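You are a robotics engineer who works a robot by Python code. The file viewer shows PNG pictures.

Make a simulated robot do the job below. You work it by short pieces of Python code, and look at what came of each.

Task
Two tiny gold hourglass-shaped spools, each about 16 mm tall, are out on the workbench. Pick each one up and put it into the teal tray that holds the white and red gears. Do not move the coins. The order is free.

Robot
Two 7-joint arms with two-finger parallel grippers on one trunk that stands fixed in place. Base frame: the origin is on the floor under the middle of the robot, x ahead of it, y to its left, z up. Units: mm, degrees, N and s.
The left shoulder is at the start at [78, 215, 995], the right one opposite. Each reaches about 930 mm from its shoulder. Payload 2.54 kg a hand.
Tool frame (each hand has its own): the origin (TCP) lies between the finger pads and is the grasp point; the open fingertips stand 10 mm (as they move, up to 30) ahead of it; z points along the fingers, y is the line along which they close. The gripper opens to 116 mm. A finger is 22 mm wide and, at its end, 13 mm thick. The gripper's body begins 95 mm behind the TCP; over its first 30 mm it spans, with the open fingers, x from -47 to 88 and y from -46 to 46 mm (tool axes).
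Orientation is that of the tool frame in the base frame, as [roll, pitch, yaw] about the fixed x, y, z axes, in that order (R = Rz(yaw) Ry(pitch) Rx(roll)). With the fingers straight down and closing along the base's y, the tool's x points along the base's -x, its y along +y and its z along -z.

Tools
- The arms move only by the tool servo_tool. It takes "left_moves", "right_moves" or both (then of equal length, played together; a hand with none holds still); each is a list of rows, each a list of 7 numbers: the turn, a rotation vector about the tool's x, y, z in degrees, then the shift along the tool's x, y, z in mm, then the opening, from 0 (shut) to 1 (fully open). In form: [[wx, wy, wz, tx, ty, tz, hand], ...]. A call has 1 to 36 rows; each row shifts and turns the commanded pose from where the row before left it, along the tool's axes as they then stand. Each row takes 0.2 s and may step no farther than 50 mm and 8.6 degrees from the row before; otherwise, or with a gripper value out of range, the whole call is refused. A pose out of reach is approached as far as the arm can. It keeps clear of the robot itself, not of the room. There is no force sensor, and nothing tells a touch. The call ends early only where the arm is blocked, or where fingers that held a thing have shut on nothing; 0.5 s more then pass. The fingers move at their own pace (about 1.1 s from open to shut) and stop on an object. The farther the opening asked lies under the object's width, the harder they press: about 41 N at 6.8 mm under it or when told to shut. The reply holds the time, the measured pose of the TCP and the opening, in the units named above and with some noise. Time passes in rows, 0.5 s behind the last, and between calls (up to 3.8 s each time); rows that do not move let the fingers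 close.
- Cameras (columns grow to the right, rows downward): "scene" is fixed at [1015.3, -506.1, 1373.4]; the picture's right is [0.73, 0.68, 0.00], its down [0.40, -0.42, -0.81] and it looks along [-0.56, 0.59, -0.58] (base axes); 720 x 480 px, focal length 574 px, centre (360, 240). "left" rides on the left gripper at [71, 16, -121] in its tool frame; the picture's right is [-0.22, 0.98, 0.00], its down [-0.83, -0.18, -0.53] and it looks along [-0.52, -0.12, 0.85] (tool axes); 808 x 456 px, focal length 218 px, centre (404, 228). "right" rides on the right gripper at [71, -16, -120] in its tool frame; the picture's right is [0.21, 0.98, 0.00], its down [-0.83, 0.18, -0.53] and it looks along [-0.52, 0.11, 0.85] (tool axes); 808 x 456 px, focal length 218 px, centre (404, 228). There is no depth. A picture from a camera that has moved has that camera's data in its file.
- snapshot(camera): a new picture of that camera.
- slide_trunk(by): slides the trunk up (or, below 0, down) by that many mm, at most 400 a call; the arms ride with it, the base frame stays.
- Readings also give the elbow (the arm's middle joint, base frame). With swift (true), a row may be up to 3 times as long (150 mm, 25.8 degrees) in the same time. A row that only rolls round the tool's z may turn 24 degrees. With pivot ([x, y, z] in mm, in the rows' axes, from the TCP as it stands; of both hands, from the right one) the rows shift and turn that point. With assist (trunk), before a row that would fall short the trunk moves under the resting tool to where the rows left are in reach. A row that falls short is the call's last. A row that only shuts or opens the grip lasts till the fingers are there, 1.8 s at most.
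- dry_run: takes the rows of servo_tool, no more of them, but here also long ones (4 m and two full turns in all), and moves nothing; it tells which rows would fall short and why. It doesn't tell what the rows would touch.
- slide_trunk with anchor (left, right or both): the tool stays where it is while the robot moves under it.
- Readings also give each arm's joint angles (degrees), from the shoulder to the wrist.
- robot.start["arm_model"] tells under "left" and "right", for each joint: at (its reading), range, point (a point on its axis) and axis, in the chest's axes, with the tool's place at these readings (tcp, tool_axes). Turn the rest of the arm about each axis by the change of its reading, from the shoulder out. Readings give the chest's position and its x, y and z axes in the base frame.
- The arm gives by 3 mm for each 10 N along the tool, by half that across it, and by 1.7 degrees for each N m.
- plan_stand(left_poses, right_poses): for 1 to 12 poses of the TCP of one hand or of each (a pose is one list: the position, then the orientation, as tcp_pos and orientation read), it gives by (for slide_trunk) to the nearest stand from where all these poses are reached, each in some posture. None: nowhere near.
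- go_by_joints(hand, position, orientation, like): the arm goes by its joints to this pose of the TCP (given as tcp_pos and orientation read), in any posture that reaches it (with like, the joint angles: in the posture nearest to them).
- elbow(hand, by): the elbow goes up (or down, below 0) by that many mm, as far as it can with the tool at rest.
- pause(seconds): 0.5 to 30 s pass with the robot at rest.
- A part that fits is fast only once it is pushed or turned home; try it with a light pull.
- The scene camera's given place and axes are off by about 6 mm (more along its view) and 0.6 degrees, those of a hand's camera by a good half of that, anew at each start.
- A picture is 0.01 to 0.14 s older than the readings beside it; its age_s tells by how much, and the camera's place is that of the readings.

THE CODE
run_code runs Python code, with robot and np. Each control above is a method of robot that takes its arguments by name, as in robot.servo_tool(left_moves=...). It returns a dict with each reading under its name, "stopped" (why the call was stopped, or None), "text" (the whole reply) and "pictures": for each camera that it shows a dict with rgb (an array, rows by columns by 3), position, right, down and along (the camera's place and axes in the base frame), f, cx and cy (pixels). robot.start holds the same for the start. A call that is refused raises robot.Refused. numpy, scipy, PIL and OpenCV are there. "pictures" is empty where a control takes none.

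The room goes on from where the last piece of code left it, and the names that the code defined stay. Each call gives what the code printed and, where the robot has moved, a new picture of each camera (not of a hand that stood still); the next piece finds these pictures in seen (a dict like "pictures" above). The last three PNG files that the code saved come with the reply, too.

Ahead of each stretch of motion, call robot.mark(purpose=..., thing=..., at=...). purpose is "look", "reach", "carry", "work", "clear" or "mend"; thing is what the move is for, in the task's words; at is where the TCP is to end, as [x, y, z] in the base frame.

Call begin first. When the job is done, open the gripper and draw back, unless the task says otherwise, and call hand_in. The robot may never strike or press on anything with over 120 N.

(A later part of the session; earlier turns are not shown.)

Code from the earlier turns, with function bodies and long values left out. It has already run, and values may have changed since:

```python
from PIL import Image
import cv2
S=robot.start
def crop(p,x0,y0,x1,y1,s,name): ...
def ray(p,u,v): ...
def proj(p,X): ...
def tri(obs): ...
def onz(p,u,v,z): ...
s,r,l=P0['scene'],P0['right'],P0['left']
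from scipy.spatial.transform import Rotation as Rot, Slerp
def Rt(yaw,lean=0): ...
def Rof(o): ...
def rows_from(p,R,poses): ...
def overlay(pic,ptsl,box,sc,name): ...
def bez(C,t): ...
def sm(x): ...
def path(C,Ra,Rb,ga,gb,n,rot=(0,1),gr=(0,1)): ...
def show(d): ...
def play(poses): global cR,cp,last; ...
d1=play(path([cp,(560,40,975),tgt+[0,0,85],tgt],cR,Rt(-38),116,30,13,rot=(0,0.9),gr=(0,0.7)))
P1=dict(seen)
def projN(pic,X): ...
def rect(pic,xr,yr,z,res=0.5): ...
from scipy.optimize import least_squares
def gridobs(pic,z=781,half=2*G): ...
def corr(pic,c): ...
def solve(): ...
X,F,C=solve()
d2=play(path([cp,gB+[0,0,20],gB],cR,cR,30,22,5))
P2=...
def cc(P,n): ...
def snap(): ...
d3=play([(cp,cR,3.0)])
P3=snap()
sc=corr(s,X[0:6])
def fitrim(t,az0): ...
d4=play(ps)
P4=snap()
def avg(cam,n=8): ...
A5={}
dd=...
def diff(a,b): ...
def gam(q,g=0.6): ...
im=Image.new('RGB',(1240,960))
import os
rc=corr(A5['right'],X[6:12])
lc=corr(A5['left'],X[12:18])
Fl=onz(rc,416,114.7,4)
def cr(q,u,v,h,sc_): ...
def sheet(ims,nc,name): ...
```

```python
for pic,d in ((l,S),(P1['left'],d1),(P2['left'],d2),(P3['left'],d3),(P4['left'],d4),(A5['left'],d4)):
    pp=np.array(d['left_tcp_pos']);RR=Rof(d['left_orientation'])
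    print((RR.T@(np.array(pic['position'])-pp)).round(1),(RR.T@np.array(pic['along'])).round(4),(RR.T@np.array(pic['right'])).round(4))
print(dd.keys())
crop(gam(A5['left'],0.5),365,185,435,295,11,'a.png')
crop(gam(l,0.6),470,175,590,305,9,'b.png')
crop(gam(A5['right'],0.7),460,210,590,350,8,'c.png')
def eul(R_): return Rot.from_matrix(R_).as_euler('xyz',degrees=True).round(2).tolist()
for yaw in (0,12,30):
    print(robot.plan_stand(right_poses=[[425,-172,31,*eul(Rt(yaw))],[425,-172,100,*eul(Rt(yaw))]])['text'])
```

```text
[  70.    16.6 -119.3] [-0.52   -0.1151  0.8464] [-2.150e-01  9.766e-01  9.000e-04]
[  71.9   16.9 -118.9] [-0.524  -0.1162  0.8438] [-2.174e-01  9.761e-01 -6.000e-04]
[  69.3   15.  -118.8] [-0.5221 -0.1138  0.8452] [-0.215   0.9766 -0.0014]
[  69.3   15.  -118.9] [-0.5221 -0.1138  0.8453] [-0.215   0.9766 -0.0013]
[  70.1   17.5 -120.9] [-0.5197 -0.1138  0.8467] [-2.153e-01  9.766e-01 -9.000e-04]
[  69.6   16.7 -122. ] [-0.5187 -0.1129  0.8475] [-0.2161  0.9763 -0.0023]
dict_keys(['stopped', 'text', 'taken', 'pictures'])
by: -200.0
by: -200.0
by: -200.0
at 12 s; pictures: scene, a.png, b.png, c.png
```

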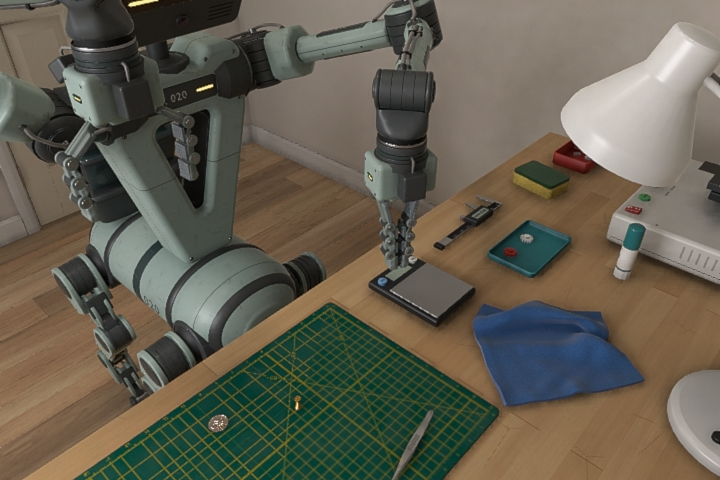

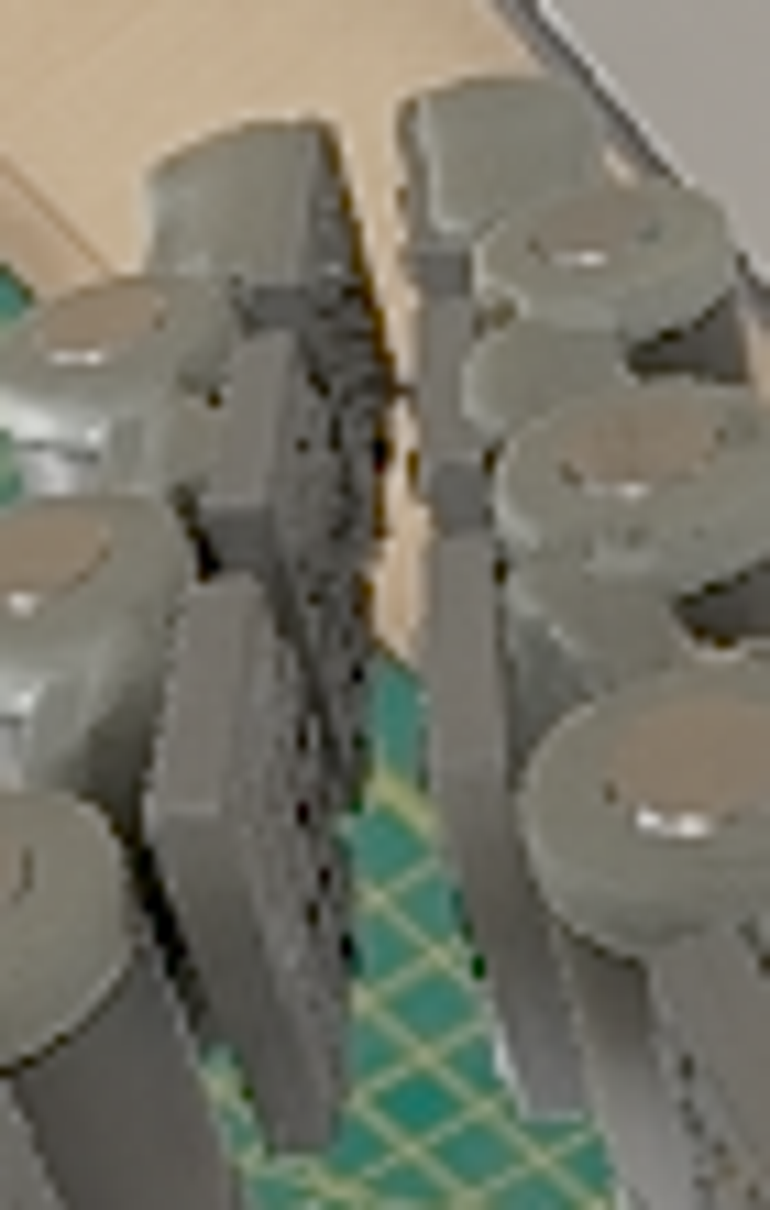

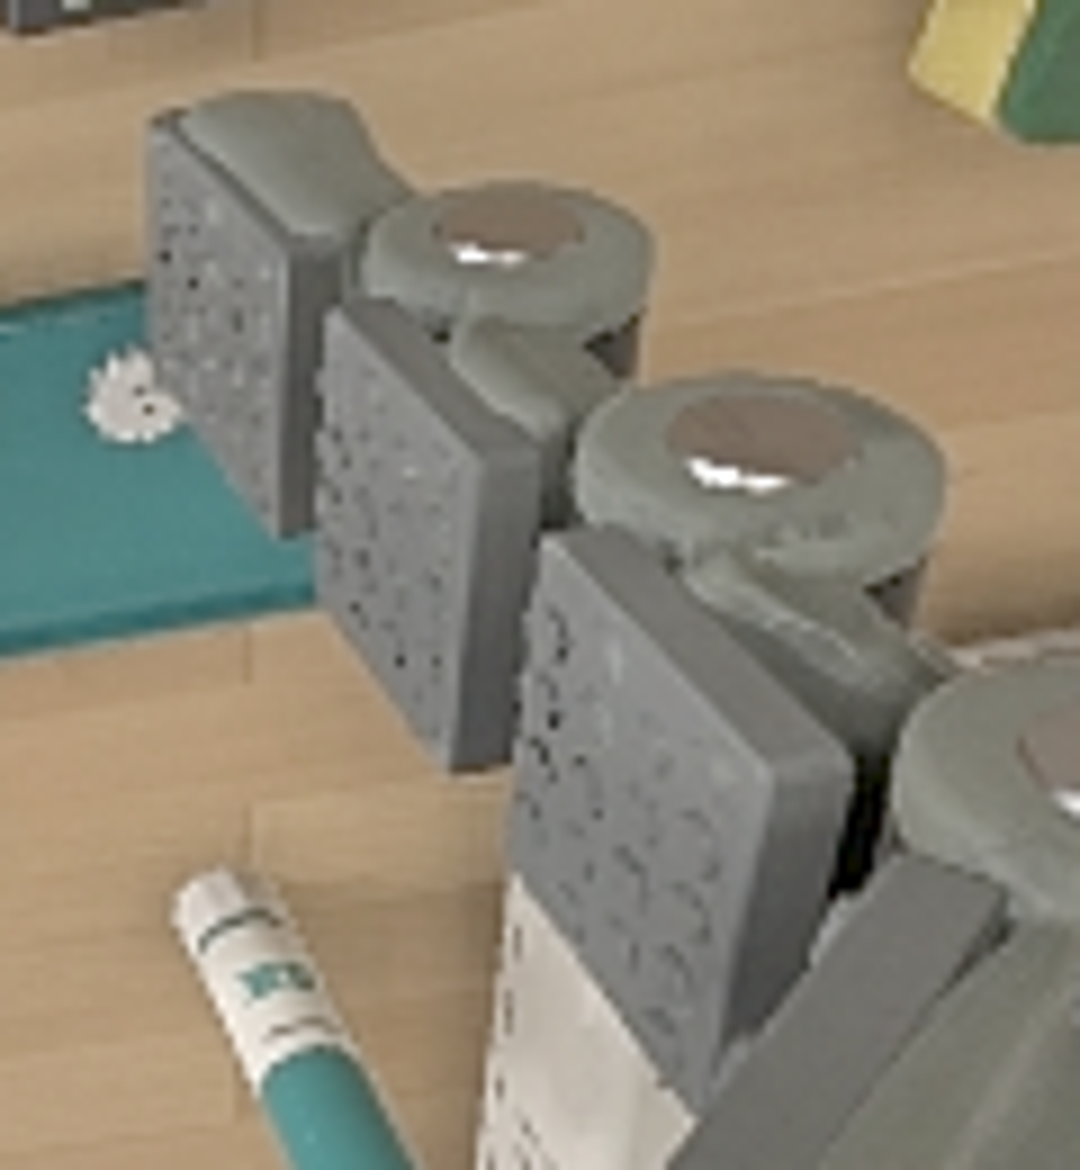

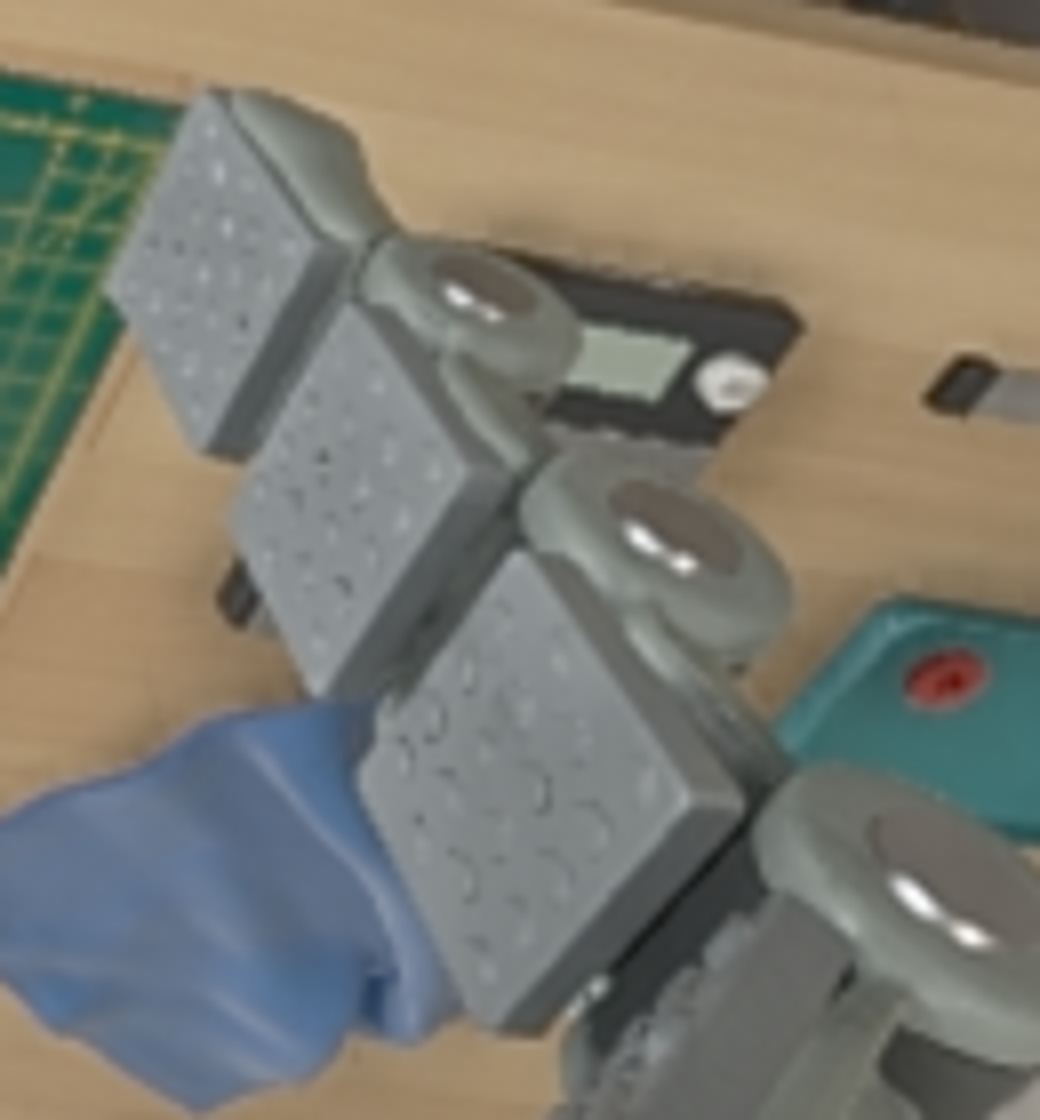

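```python
AM=S['arm_model']
def fk(side,q,chest=(48,0,995)):
    m=AM[side];Rm=np.eye(3);t=np.zeros(3);pts_=[]
    for i in range(7):
        a=np.array(m['axis'][i]);c=np.array(m['point'][i]);pts_.append(Rm@c+t+chest)
        Ri=Rot.from_rotvec(a/np.linalg.norm(a)*np.radians(q[i]-m['at'][i])).as_matrix()
        t=t+Rm@(c-Ri@c);Rm=Rm@Ri
    return Rm@np.array(m['tcp'])+t+chest,Rm@np.array(m['tool_axes']).T,np.array(pts_)
print(fk('left',d2['left_joint angles'])[0],d2['left_tcp_pos'])
st={'left':[np.array(d4['left_tcp_pos']),Rof(d4['left_orientation'])],'right':[np.array(d4['right_tcp_pos']),Rof(d4['right_orientation'])]}
print(d4['text'])
def mk(left=None,right=None):
    kw={}
    if left: kw['left_moves']=rows_from(*st['left'],left)
    if right: kw['right_moves']=rows_from(*st['right'],right)
    for k,v in kw.items():
        a=np.array(v);print(k,len(a),'max step',np.linalg.norm(a[:,3:6],axis=1).max().round(1),np.linalg.norm(a[:,:3],axis=1).max().round(1))
    return kw
lp,lR=st['left'];rp,rR=st['right']
PL=path([lp,(540,130,990),(410,390,1050)],lR,Rt(10,10),4.1,40,20,gr=(0,0.3))
for mid,end in (((320,-400,850),(350,-340,450)),((290,-470,800),(350,-340,450)),((340,-330,850),(360,-300,450))):
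    PR=path([rp,mid,end],rR,Rt(20),116,40,20,gr=(0,0.5))
    print(mid,robot.dry_run(**mk(PL,PR))['text'])
```

```text
[ 588.49200479 -122.05753115  816.55072901] [588.5, -122.2, 815.6]
t: 7.8
left_tcp_pos: [603.6, 16.5, 886.8]
left_orientation: [-179.7, 0.3, 153.5]
left_grip_width: 4.1
left_joint angles: [108.9, 16.2, -98.3, 74.1, 108.4, -91.9, 30.4]
left_elbow: [403.3, 291.8, 1101.5]
right_tcp_pos: [416.5, -241.1, 1025.3]
right_orientation: [180.0, 0.0, 180.0]
right_grip_width: 116.0
right_joint angles: [-16.2, 132.4, 43.7, 109.5, -44.9, 93.1, -136.6]
right_elbow: [159.1, -465.3, 1225.1]
left joints allow a turn about the tool's z of: [200.0, -160.0]
trunk travel left (down, up): [-232.0, 58.0]
chest position: [47.9, 0.1, 995.0]
chest axes: [[1.0, 0.0, 0.0001], [0.0, 1.0, 0.0], [-0.0001, 0.0, 1.0]]
stopped in row 8 (left hand): the held thing left the tool; the commanded pose is now the measured one
left_moves 20 max step 34.0 2.8
right_moves 20 max step 45.7 1.5
(320, -400, 850) every row is in reach
left_moves 20 max step 34.0 2.8
right_moves 20 max step 47.4 1.5
(290, -470, 800) every row is in reach
left_moves 20 max step 34.0 2.8
right_moves 20 max step 44.2 1.5
(340, -330, 850) right hand would fall short: row 16, 17, 18, 19, 20 (row 16: joint 1, 2 at its end (1 is at the shoulder); short by 25.0 mm and 1.0 degrees; another posture of the arm reaches the last pose; with assist the robot looks for a place from which the rows are in reach)
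at 12 s; pictures: scene
```

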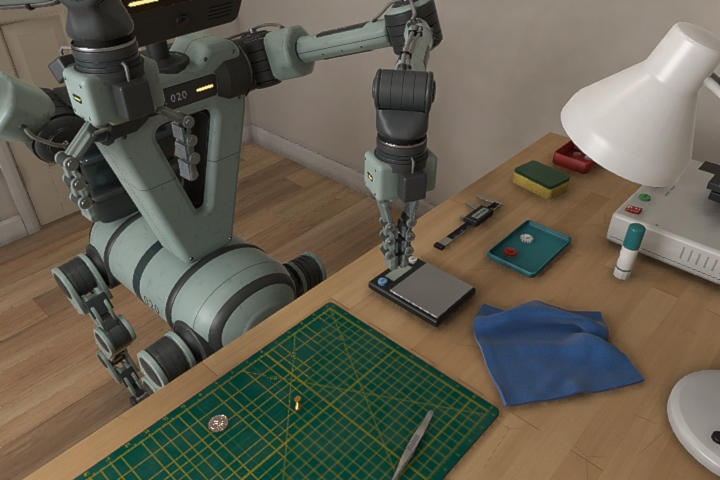

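```python
for mid,end in (((320,-400,850),(350,-340,450)),((290,-470,800),(350,-340,450)),((250,-540,850),(350,-340,450))):
    PR=path([rp,mid,end],rR,Rt(20),116,40,21,gr=(0,0.5))
    more=[((425,-172,300),Rt(20),40),((425,-172,231),Rt(20),40),((425,-172,300),Rt(20),40),((350,-300,450),Rt(20),40),((360,-260,880),Rt(25,5),40),((690,250,880),Rt(47,28),40),((690,250,812),Rt(47,28),40),((690,250,880),Rt(47,28),40),((638,-211,860),Rt(90),40),((638,-211,812),Rt(90),40)]
    print(mid,robot.dry_run(right_moves=rows_from(rp,rR,PR+more))['text'])
def ik(side,pos,Rw,q0,chest=(48,0,995),w=0.02):
    lo,hi=np.array(AM[side]['range']).T
    def f(q):
        p_,R_,_=fk(side,q,chest);return np.r_[p_-pos,4*Rot.from_matrix(R_.T@Rw).as_rotvec(degrees=True),w*(q-q0)]
    so=least_squares(f,np.clip(q0,lo+.1,hi-.1),bounds=(lo,hi));return so.x,np.linalg.norm(so.fun[:6])
for q0 in ([0,30,30,60,0,40,0],[0,30,-30,60,0,40,-130],[0,30,-40,60,100,-40,40],[0,30,-40,60,-60,40,-140]):
    q,e=ik('right',np.array([425,-172,231.]),Rt(20),np.array(q0,float));print(q.round(),round(e,2),fk('right',q)[2][3].round())
```

```text
(320, -400, 850) right hand would fall short: row 27, 28, 29, 30, 31 (row 27: the arm would meet the other arm; short by 190.0 mm and 10.0 degrees; another posture of the arm reaches the last pose; with assist the robot looks for a place from which the rows are in reach)
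(290, -470, 800) right hand would fall short: row 27, 28, 29, 30, 31 (row 27: the arm would meet the other arm; short by 190.0 mm and 10.0 degrees; another posture of the arm reaches the last pose; with assist the robot looks for a place from which the rows are in reach)
(250, -540, 850) right hand would fall short: row 27, 28, 29, 30, 31 (row 27: the arm would meet the other arm; short by 190.0 mm and 10.0 degrees; another posture of the arm reaches the last pose; with assist the robot looks for a place from which the rows are in reach)
[  7.  -6.   3.  53.  -7. -60. -19.] 0.01 [ 140. -181.  652.]
[  7. -10.  12.  53. -13. -59. -24.] 0.02 [ 142. -157.  655.]
[ 26.  21. -73.  53.  42. -49.  21.] 0.01 [ 228. -325.  698.]
[  28.   22.  -79.   54. -134.   48. -157.] 0.01 [ 239. -328.  705.]
at 12 s; pictures: scene
```

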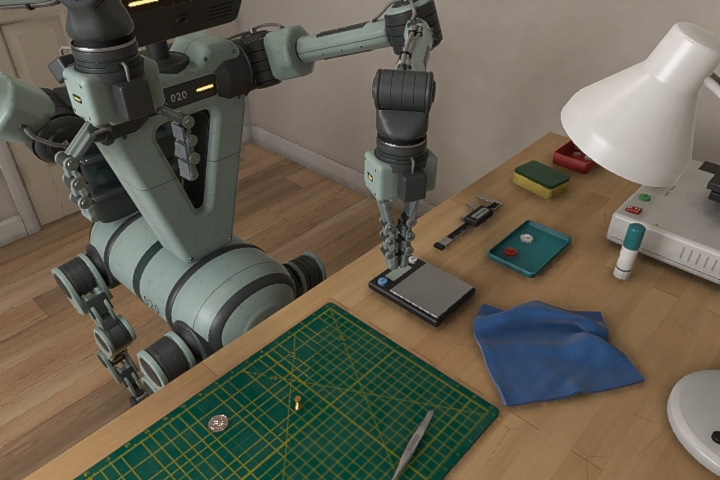

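```python
PL=path([lp,(540,130,990),(410,390,1050)],lR,Rt(10,10),4.1,40,21,gr=(0,0.3))
for mid,end in (((320,-400,850),(350,-340,450)),((280,-490,820),(350,-340,450))):
  for yw,ln in ((35,28),(35,33),(25,33)):
    PR=path([rp,mid,end],rR,Rt(15),116,40,21,gr=(0,0.5))
    more=[((425,-172,300),Rt(20),40),((425,-172,231),Rt(20),40),((425,-172,300),Rt(20),40),((350,-300,450),Rt(20),40),((360,-260,880),Rt(25,5),40),((690,250,880),Rt(yw,ln),40),((690,245,812),Rt(yw,ln),40),((690,250,880),Rt(yw,ln),40),((638,-211,860),Rt(-70),40),((638,-211,812),Rt(-70),40)]
    print(mid,yw,ln,robot.dry_run(left_moves=rows_from(lp,lR,PL+[PL[-1]]*len(more)),right_moves=rows_from(rp,rR,PR+more))['text'])
```

```text
(320, -400, 850) 35 28 every row is in reach
(320, -400, 850) 35 33 every row is in reach
(320, -400, 850) 25 33 every row is in reach
(280, -490, 820) 35 28 every row is in reach
(280, -490, 820) 35 33 every row is in reach
(280, -490, 820) 25 33 every row is in reach
at 12 s; pictures: scene
```

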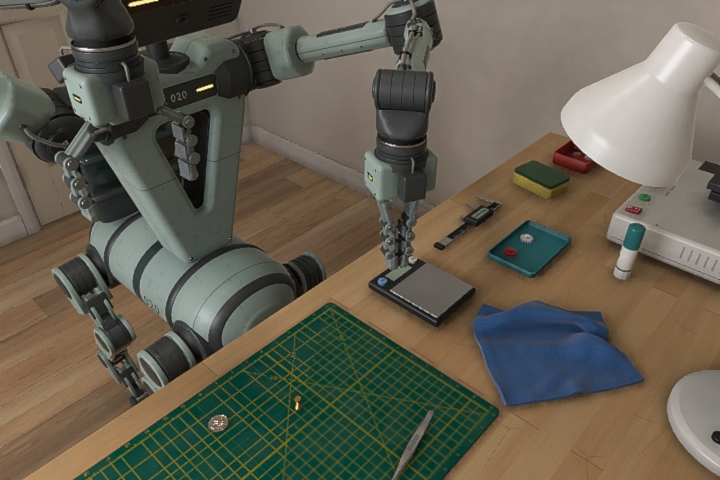

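```python
def go(left=None,right=None,**k):
    d=robot.servo_tool(**mk(left,right),**k)
    for side,ps in (('left',left),('right',right)):
        if d['stopped']: st[side]=[np.array(d[side+'_tcp_pos']),Rof(d[side+'_orientation'])]
        elif ps: st[side]=[np.array(ps[-1][0],float),ps[-1][1]]
    print(d['text']);return d
PR=path([rp,(300,-440,840),(350,-340,450)],rR,Rt(15),116,40,21,gr=(0,0.5))
robot.mark(purpose='mend',thing='the gold spool that fell to the floor',at=[425,-172,32])
d6=go(PL,PR)
P6={'right':avg('right',4)[0]}
q=cc(P6,'right');uv=proj(q,Fl);print(uv)
cr(q,*uv,40,12).save('a.png')
```

```text
left_moves 21 max step 32.5 2.7
right_moves 21 max step 44.7 1.1
t: 16.4
left_tcp_pos: [409.8, 390.8, 1052.1]
left_orientation: [179.8, 9.9, -170.1]
left_grip_width: 40.9
left_joint angles: [151.7, 73.8, -110.3, 106.8, 111.2, -115.3, 44.4]
left_elbow: [140.1, 547.1, 1094.9]
right_tcp_pos: [351.0, -337.9, 449.9]
right_orientation: [179.9, 0.1, -165.0]
right_grip_width: 40.3
right_joint angles: [-5.4, 57.9, -30.2, 109.4, -134.4, 72.3, -161.0]
right_elbow: [77.4, -506.3, 800.0]
left joints allow a turn about the tool's z of: [210.0, -130.0]
right joints allow a turn about the tool's z of: [360.0, -20.0]
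trunk travel left (down, up): [-232.0, 58.0]
chest position: [48.1, 0.5, 995.4]
chest axes: [[1.0, 0.0, -0.0001], [0.0, 1.0, 0.0], [0.0001, 0.0, 1.0]]
[442.15886931 183.60568466]
at 16 s; pictures: scene, right, left, a.png
```

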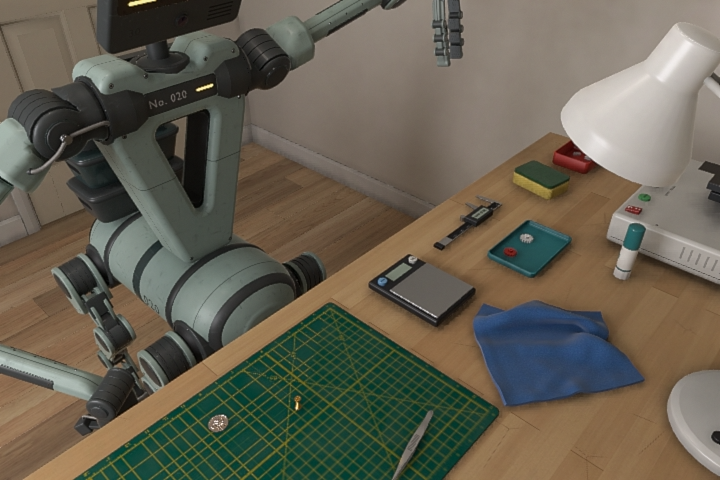

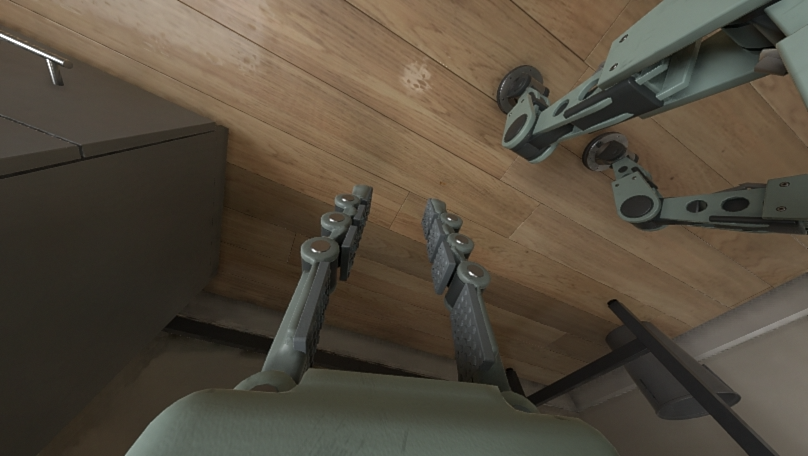

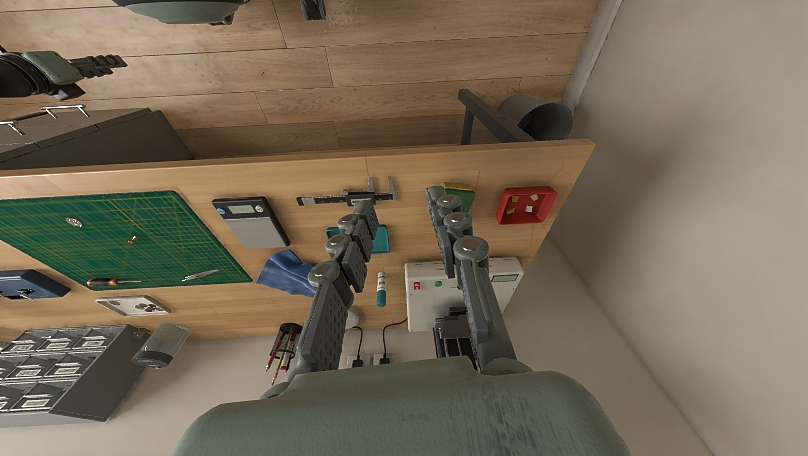

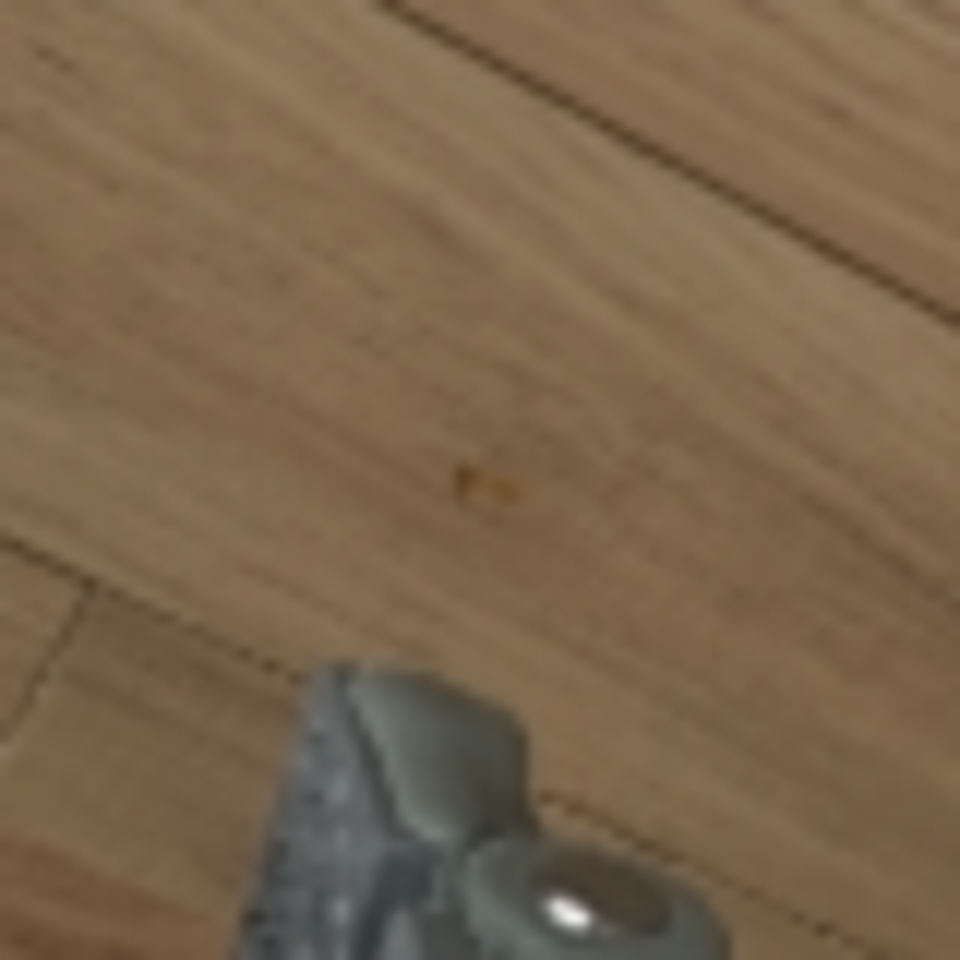

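```python
a=onz(q,402+458/12,143+483/12,4);b=onz(q,402+524/12,143+494/12,4);print(a,b,np.degrees(np.arctan2(b[1]-a[1],b[0]-a[0]))-90)
robot.mark(purpose='mend',thing='the gold spool that fell to the floor',at=[425,-172,32])
d7=robot.slide_trunk(by=-200);print(d7['text'])
for sd in st: st[sd][0]=st[sd][0]+[0,0,-200]
P7={'right':avg('right',4)[0]}
q=cc(P7,'right');uv=proj(q,Fl);print(uv)
cr(q,*uv,30,16).save('a.png')
```

```text
[ 427.1 -177.     4. ] [ 422.5 -162.3    4. ] 17.37621509971933
t: 19.3
left_tcp_pos: [410.5, 389.7, 852.0]
left_orientation: [179.8, 10.0, -170.1]
left_grip_width: 40.9
left_joint angles: [151.9, 73.6, -110.4, 106.7, 111.2, -115.3, 44.5]
left_elbow: [135.9, 546.1, 894.6]
right_tcp_pos: [351.2, -338.4, 250.4]
right_orientation: [179.9, 0.0, -165.0]
right_grip_width: 40.3
right_joint angles: [-5.5, 57.9, -29.9, 109.7, -134.3, 72.6, -161.0]
right_elbow: [77.2, -504.1, 598.9]
trunk travel left (down, up): [-32.0, 258.0]
chest position: [48.6, -0.0, 795.1]
chest axes: [[1.0, 0.0, 0.0], [0.0, 1.0, 0.0], [0.0, 0.0, 1.0]]
[459.21575194 221.03766904]
at 19 s; pictures: scene, right, left, a.png
```

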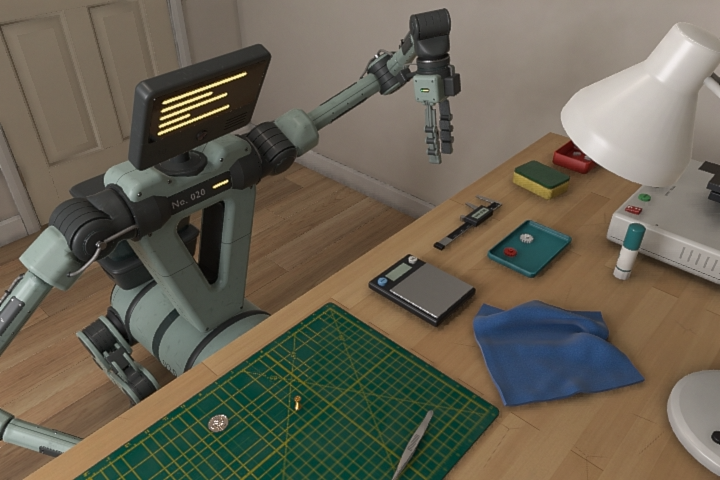

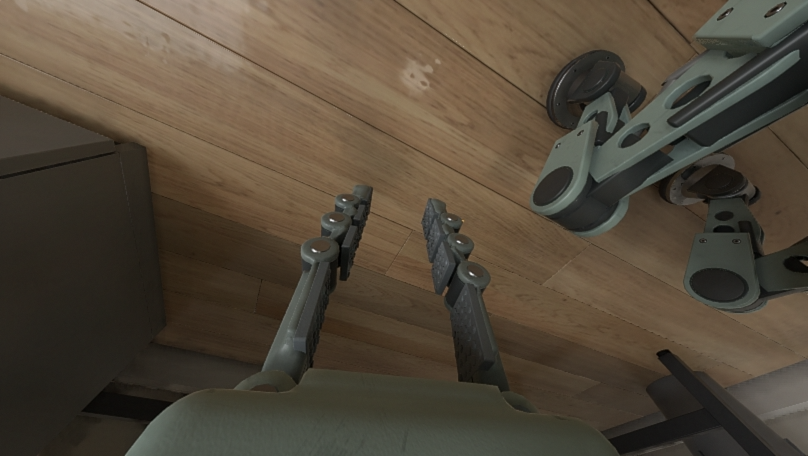

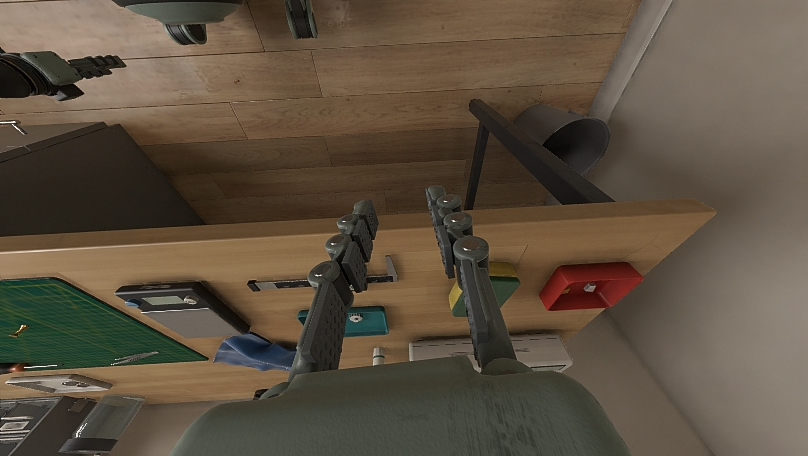

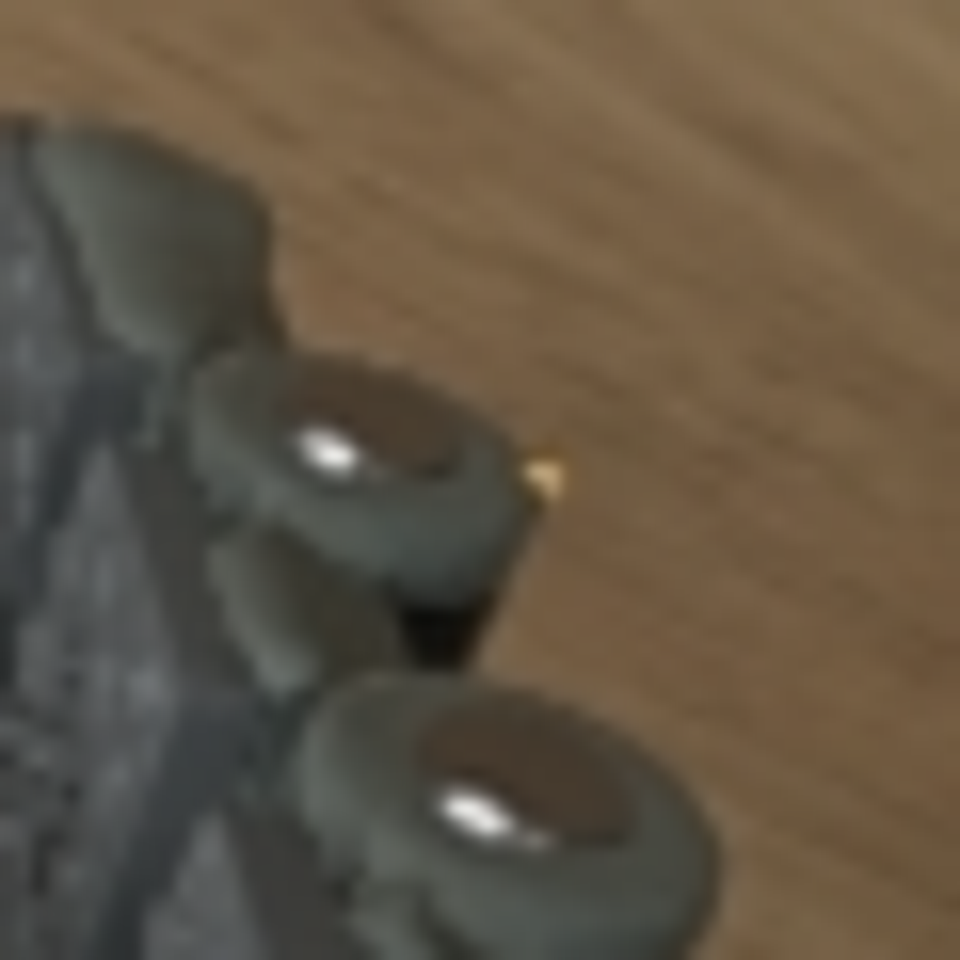

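```python
P7['left']=avg('left',4)[0];P7['scene']=avg('scene',3)[0]
rq,lq=cc(P7,'right'),cc(P7,'left')
crop(gam(P7['left'],0.7),0,0,260,130,6,'a.png');crop(gam(P7['right'],0.7),500,100,700,260,6,'b.png');crop(gam(P7['scene'],0.7),350,0,490,180,6,'c.png')
print('ankle outer',tri([(rq,552,187),(lq,168,28)]),'inner',tri([(rq,603,205),(lq,201,26)]))
for yw in (15,18,22):
    print(robot.dry_run(right_moves=rows_from(*st['right'],[((425,-172,120),Rt(yw),36),((425,-170,70),Rt(yw),36),((425,-170,30),Rt(yw),36)]))['text'])
```

```text
ankle outer (array([ 288.6, -195.2,  159.5]), array([1.2, 1.2])) inner (array([ 282.7, -116.3,  147.1]), array([3.4, 3.4]))
every row is in reach
every row is in reach
every row is in reach
at 19 s; pictures: scene, a.png, b.png, c.png
```

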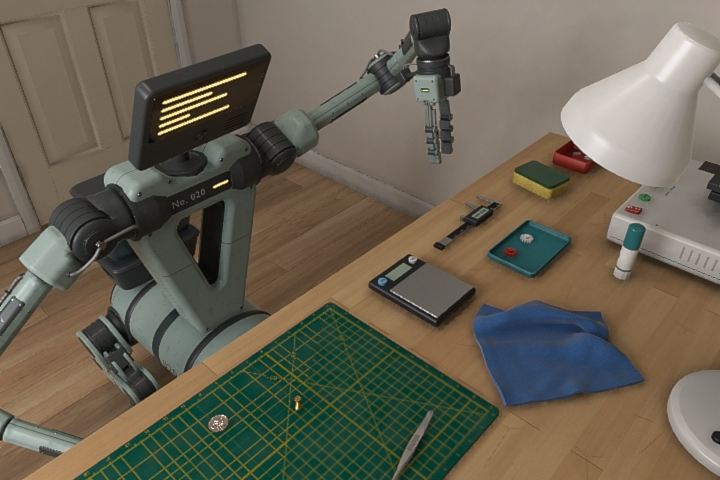

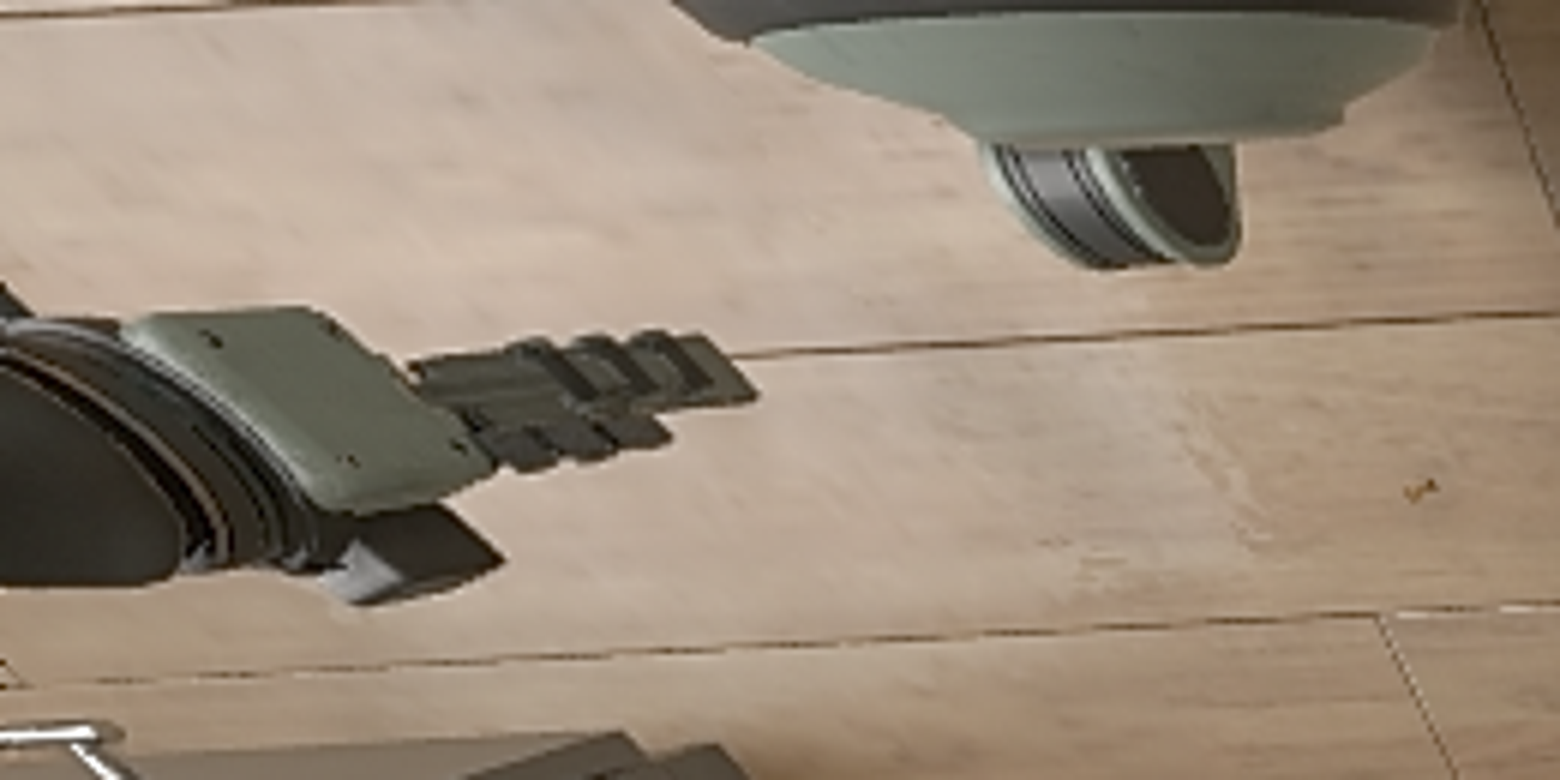

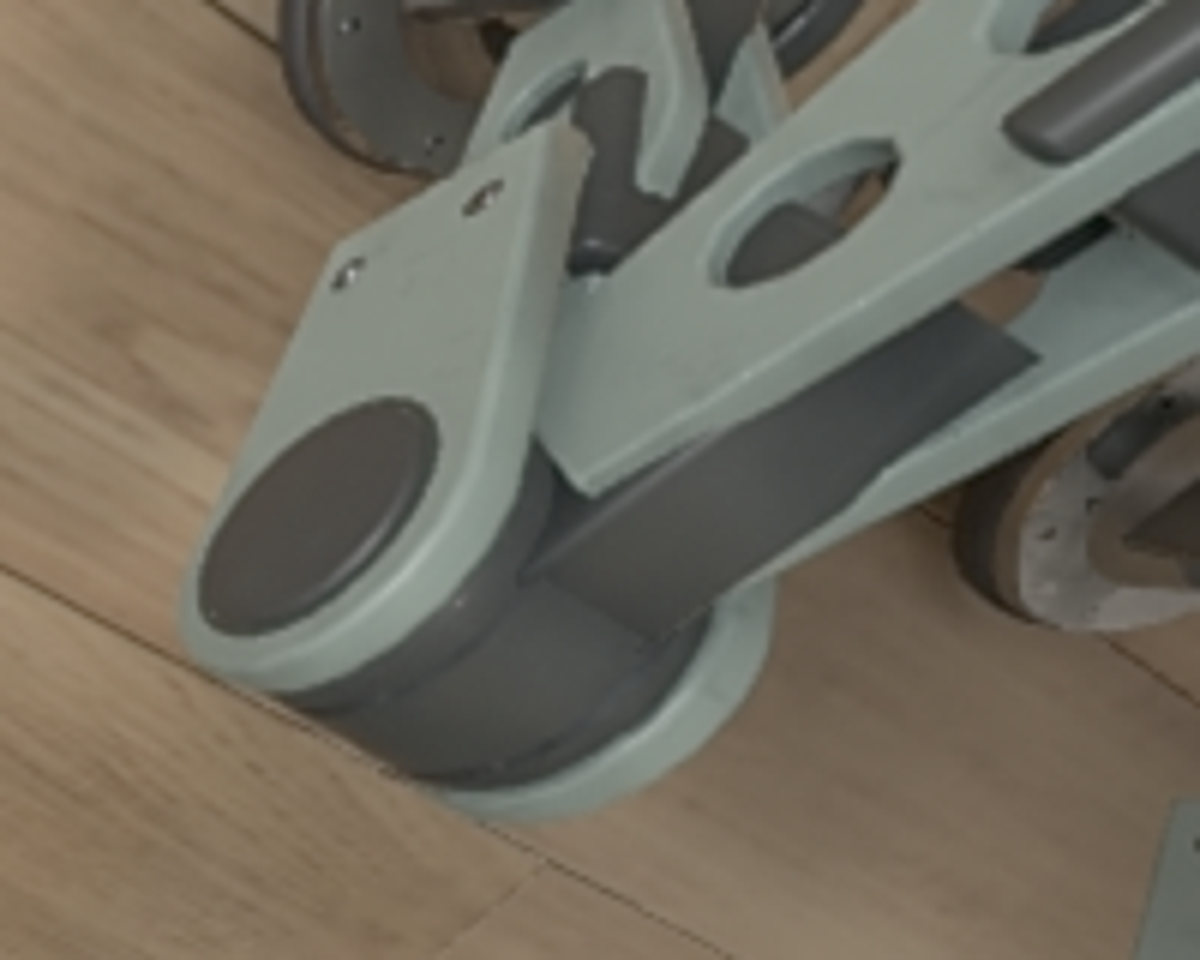

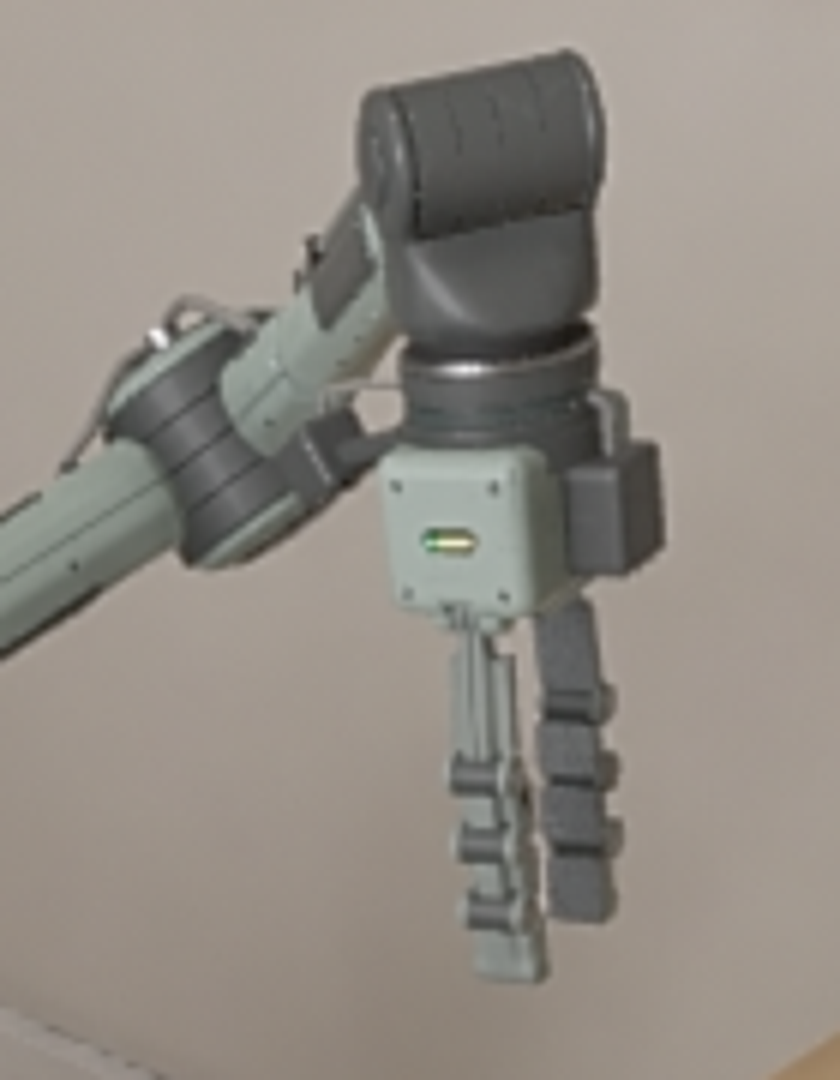

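```python
print('ankle front',onz(lq,1100/6,268/6,155),onz(lq,1210/6,266/6,155),onz(rq,500+240/6,100+683/6,160),onz(rq,500+480/6,100+815/6,160))
print('spool',onz(lq,1422/6,490/6,4),onz(lq,1410/6,494/6,4),onz(lq,1434/6,486/6,4))
# left camera housing, seen earlier by the right camera (A5) and now by the scene camera
pl7,Rl7=np.array(d7['left_tcp_pos']),Rof(d7['left_orientation'])
pl5,Rl5=np.array(d4['left_tcp_pos']),Rof(d4['left_orientation'])
box=[(x,y,z) for x in (60,80,100) for y in (0,35) for z in (-120,-150)]
col={60:'red',80:'yellow',100:'cyan'}
overlay(gam(cc(P7,'scene'),.7),[(pl7+Rl7@np.array(b),col[b[0]]) for b in box],(370,40,470,120),10,'a.png')
overlay(gam(rc,.7),[(pl5+Rl5@np.array(b),col[b[0]]) for b in box],(560,320,700,430),8,'b.png')
```

```text
ankle front [ 321.5 -182.5  155. ] [ 322.6 -133.2  155. ] [ 318.  -183.1  160. ] [ 318.3 -119.4  160. ]
spool [ 428.1 -173.8    4. ] [ 429.8 -181.9    4. ] [ 426.5 -165.8    4. ]
at 19 s; pictures: a.png, b.png
```

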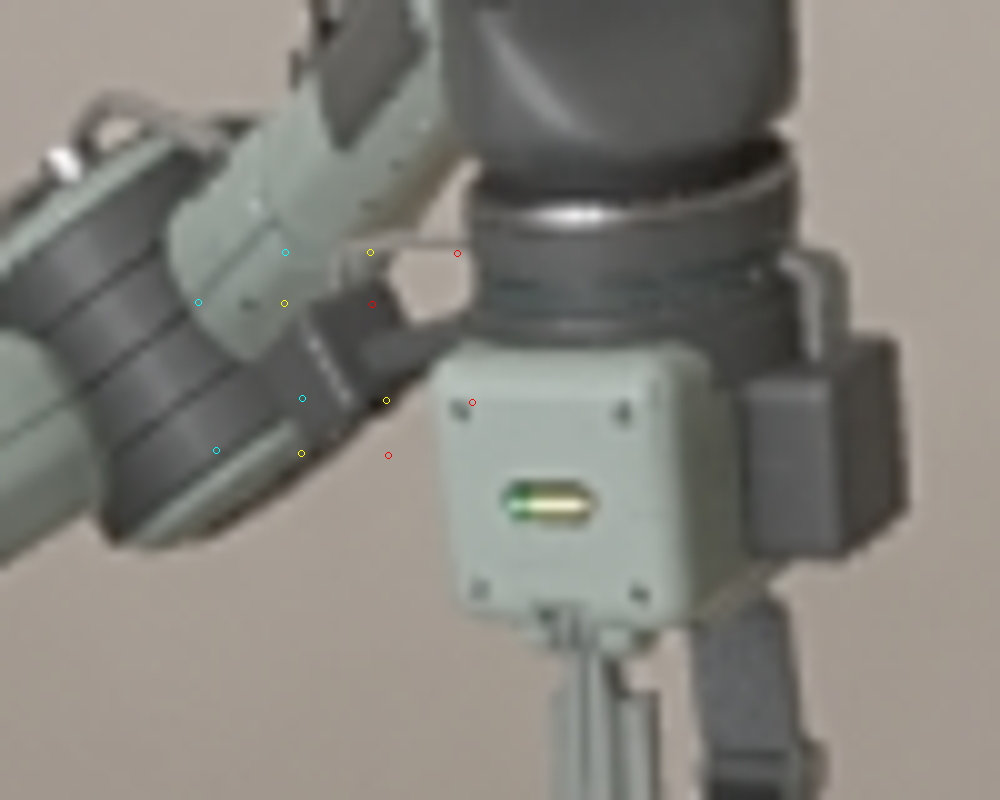

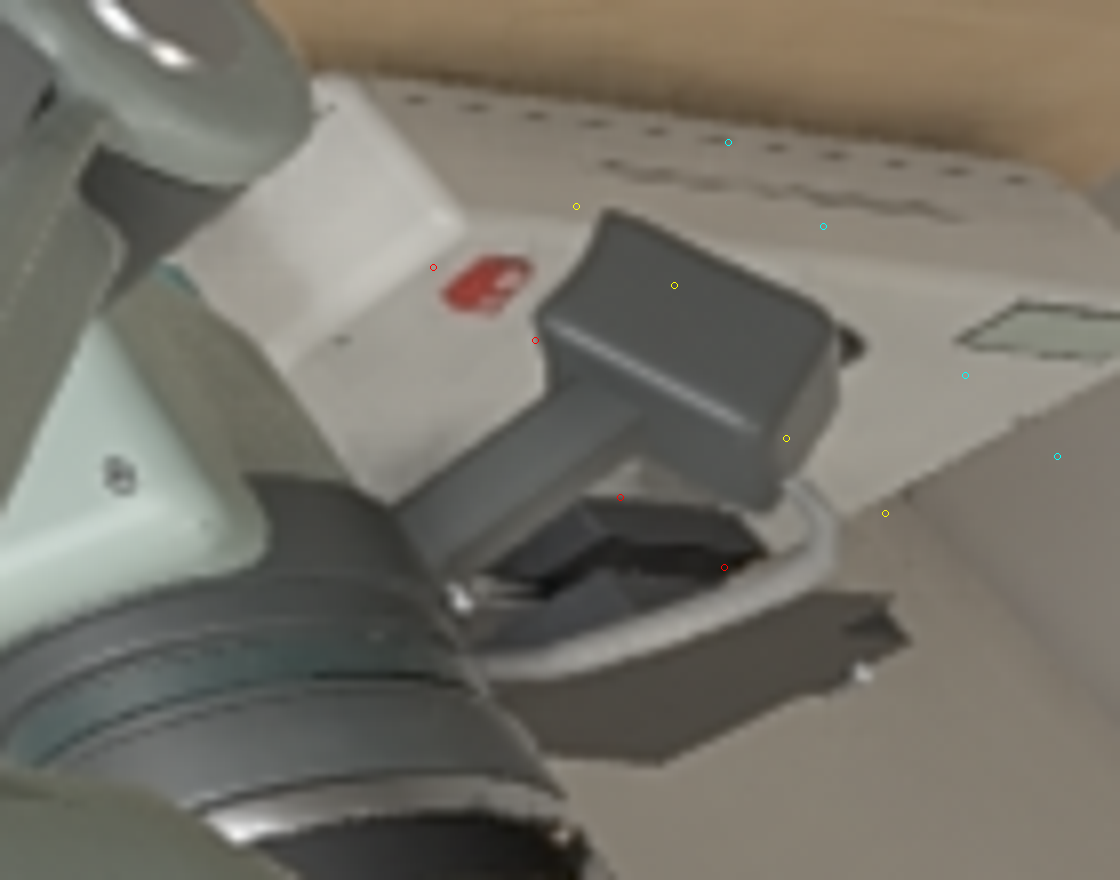

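```python
robot.mark(purpose='mend',thing='the gold spool that fell to the floor',at=[425,-171,32])
rp,rR=st['right']
d8=go(right=path([rp,(420,-290,200),(425,-171,135),(425,-171,62)],rR,Rt(16),40,32,11,gr=(0,0.18)))
P8={'right':avg('right',6)[0],'left':avg('left',6)[0]}
crop(gam(P8['right'],.7),345,150,465,250,10,'a.png')
uv=proj(cc(P8,'left'),Fl);cr(gam(P8['left'],.7),uv[0]-15,uv[1]-15,45,11).save('b.png')
```

```text
right_moves 11 max step 37.6 0.1
t: 22.0
left_tcp_pos: [410.4, 389.6, 851.5]
left_orientation: [179.8, 10.0, -170.1]
left_grip_width: 40.9
left_joint angles: [151.9, 73.7, -110.5, 106.9, 111.2, -115.3, 44.5]
left_elbow: [139.3, 543.3, 890.6]
right_tcp_pos: [427.4, -169.1, 63.6]
right_orientation: [179.9, 0.1, -164.0]
right_grip_width: 32.6
right_joint angles: [25.4, 25.4, -71.0, 62.9, -139.3, 54.9, -152.5]
right_elbow: [221.5, -345.8, 503.0]
right joints allow a turn about the tool's z of: [130.0, -30.0]
trunk travel left (down, up): [-32.0, 258.0]
chest position: [48.6, -0.0, 795.4]
chest axes: [[1.0, 0.0, 0.0], [0.0, 1.0, 0.0], [0.0, 0.0, 1.0]]
at 22 s; pictures: scene, right, a.png, b.png
```

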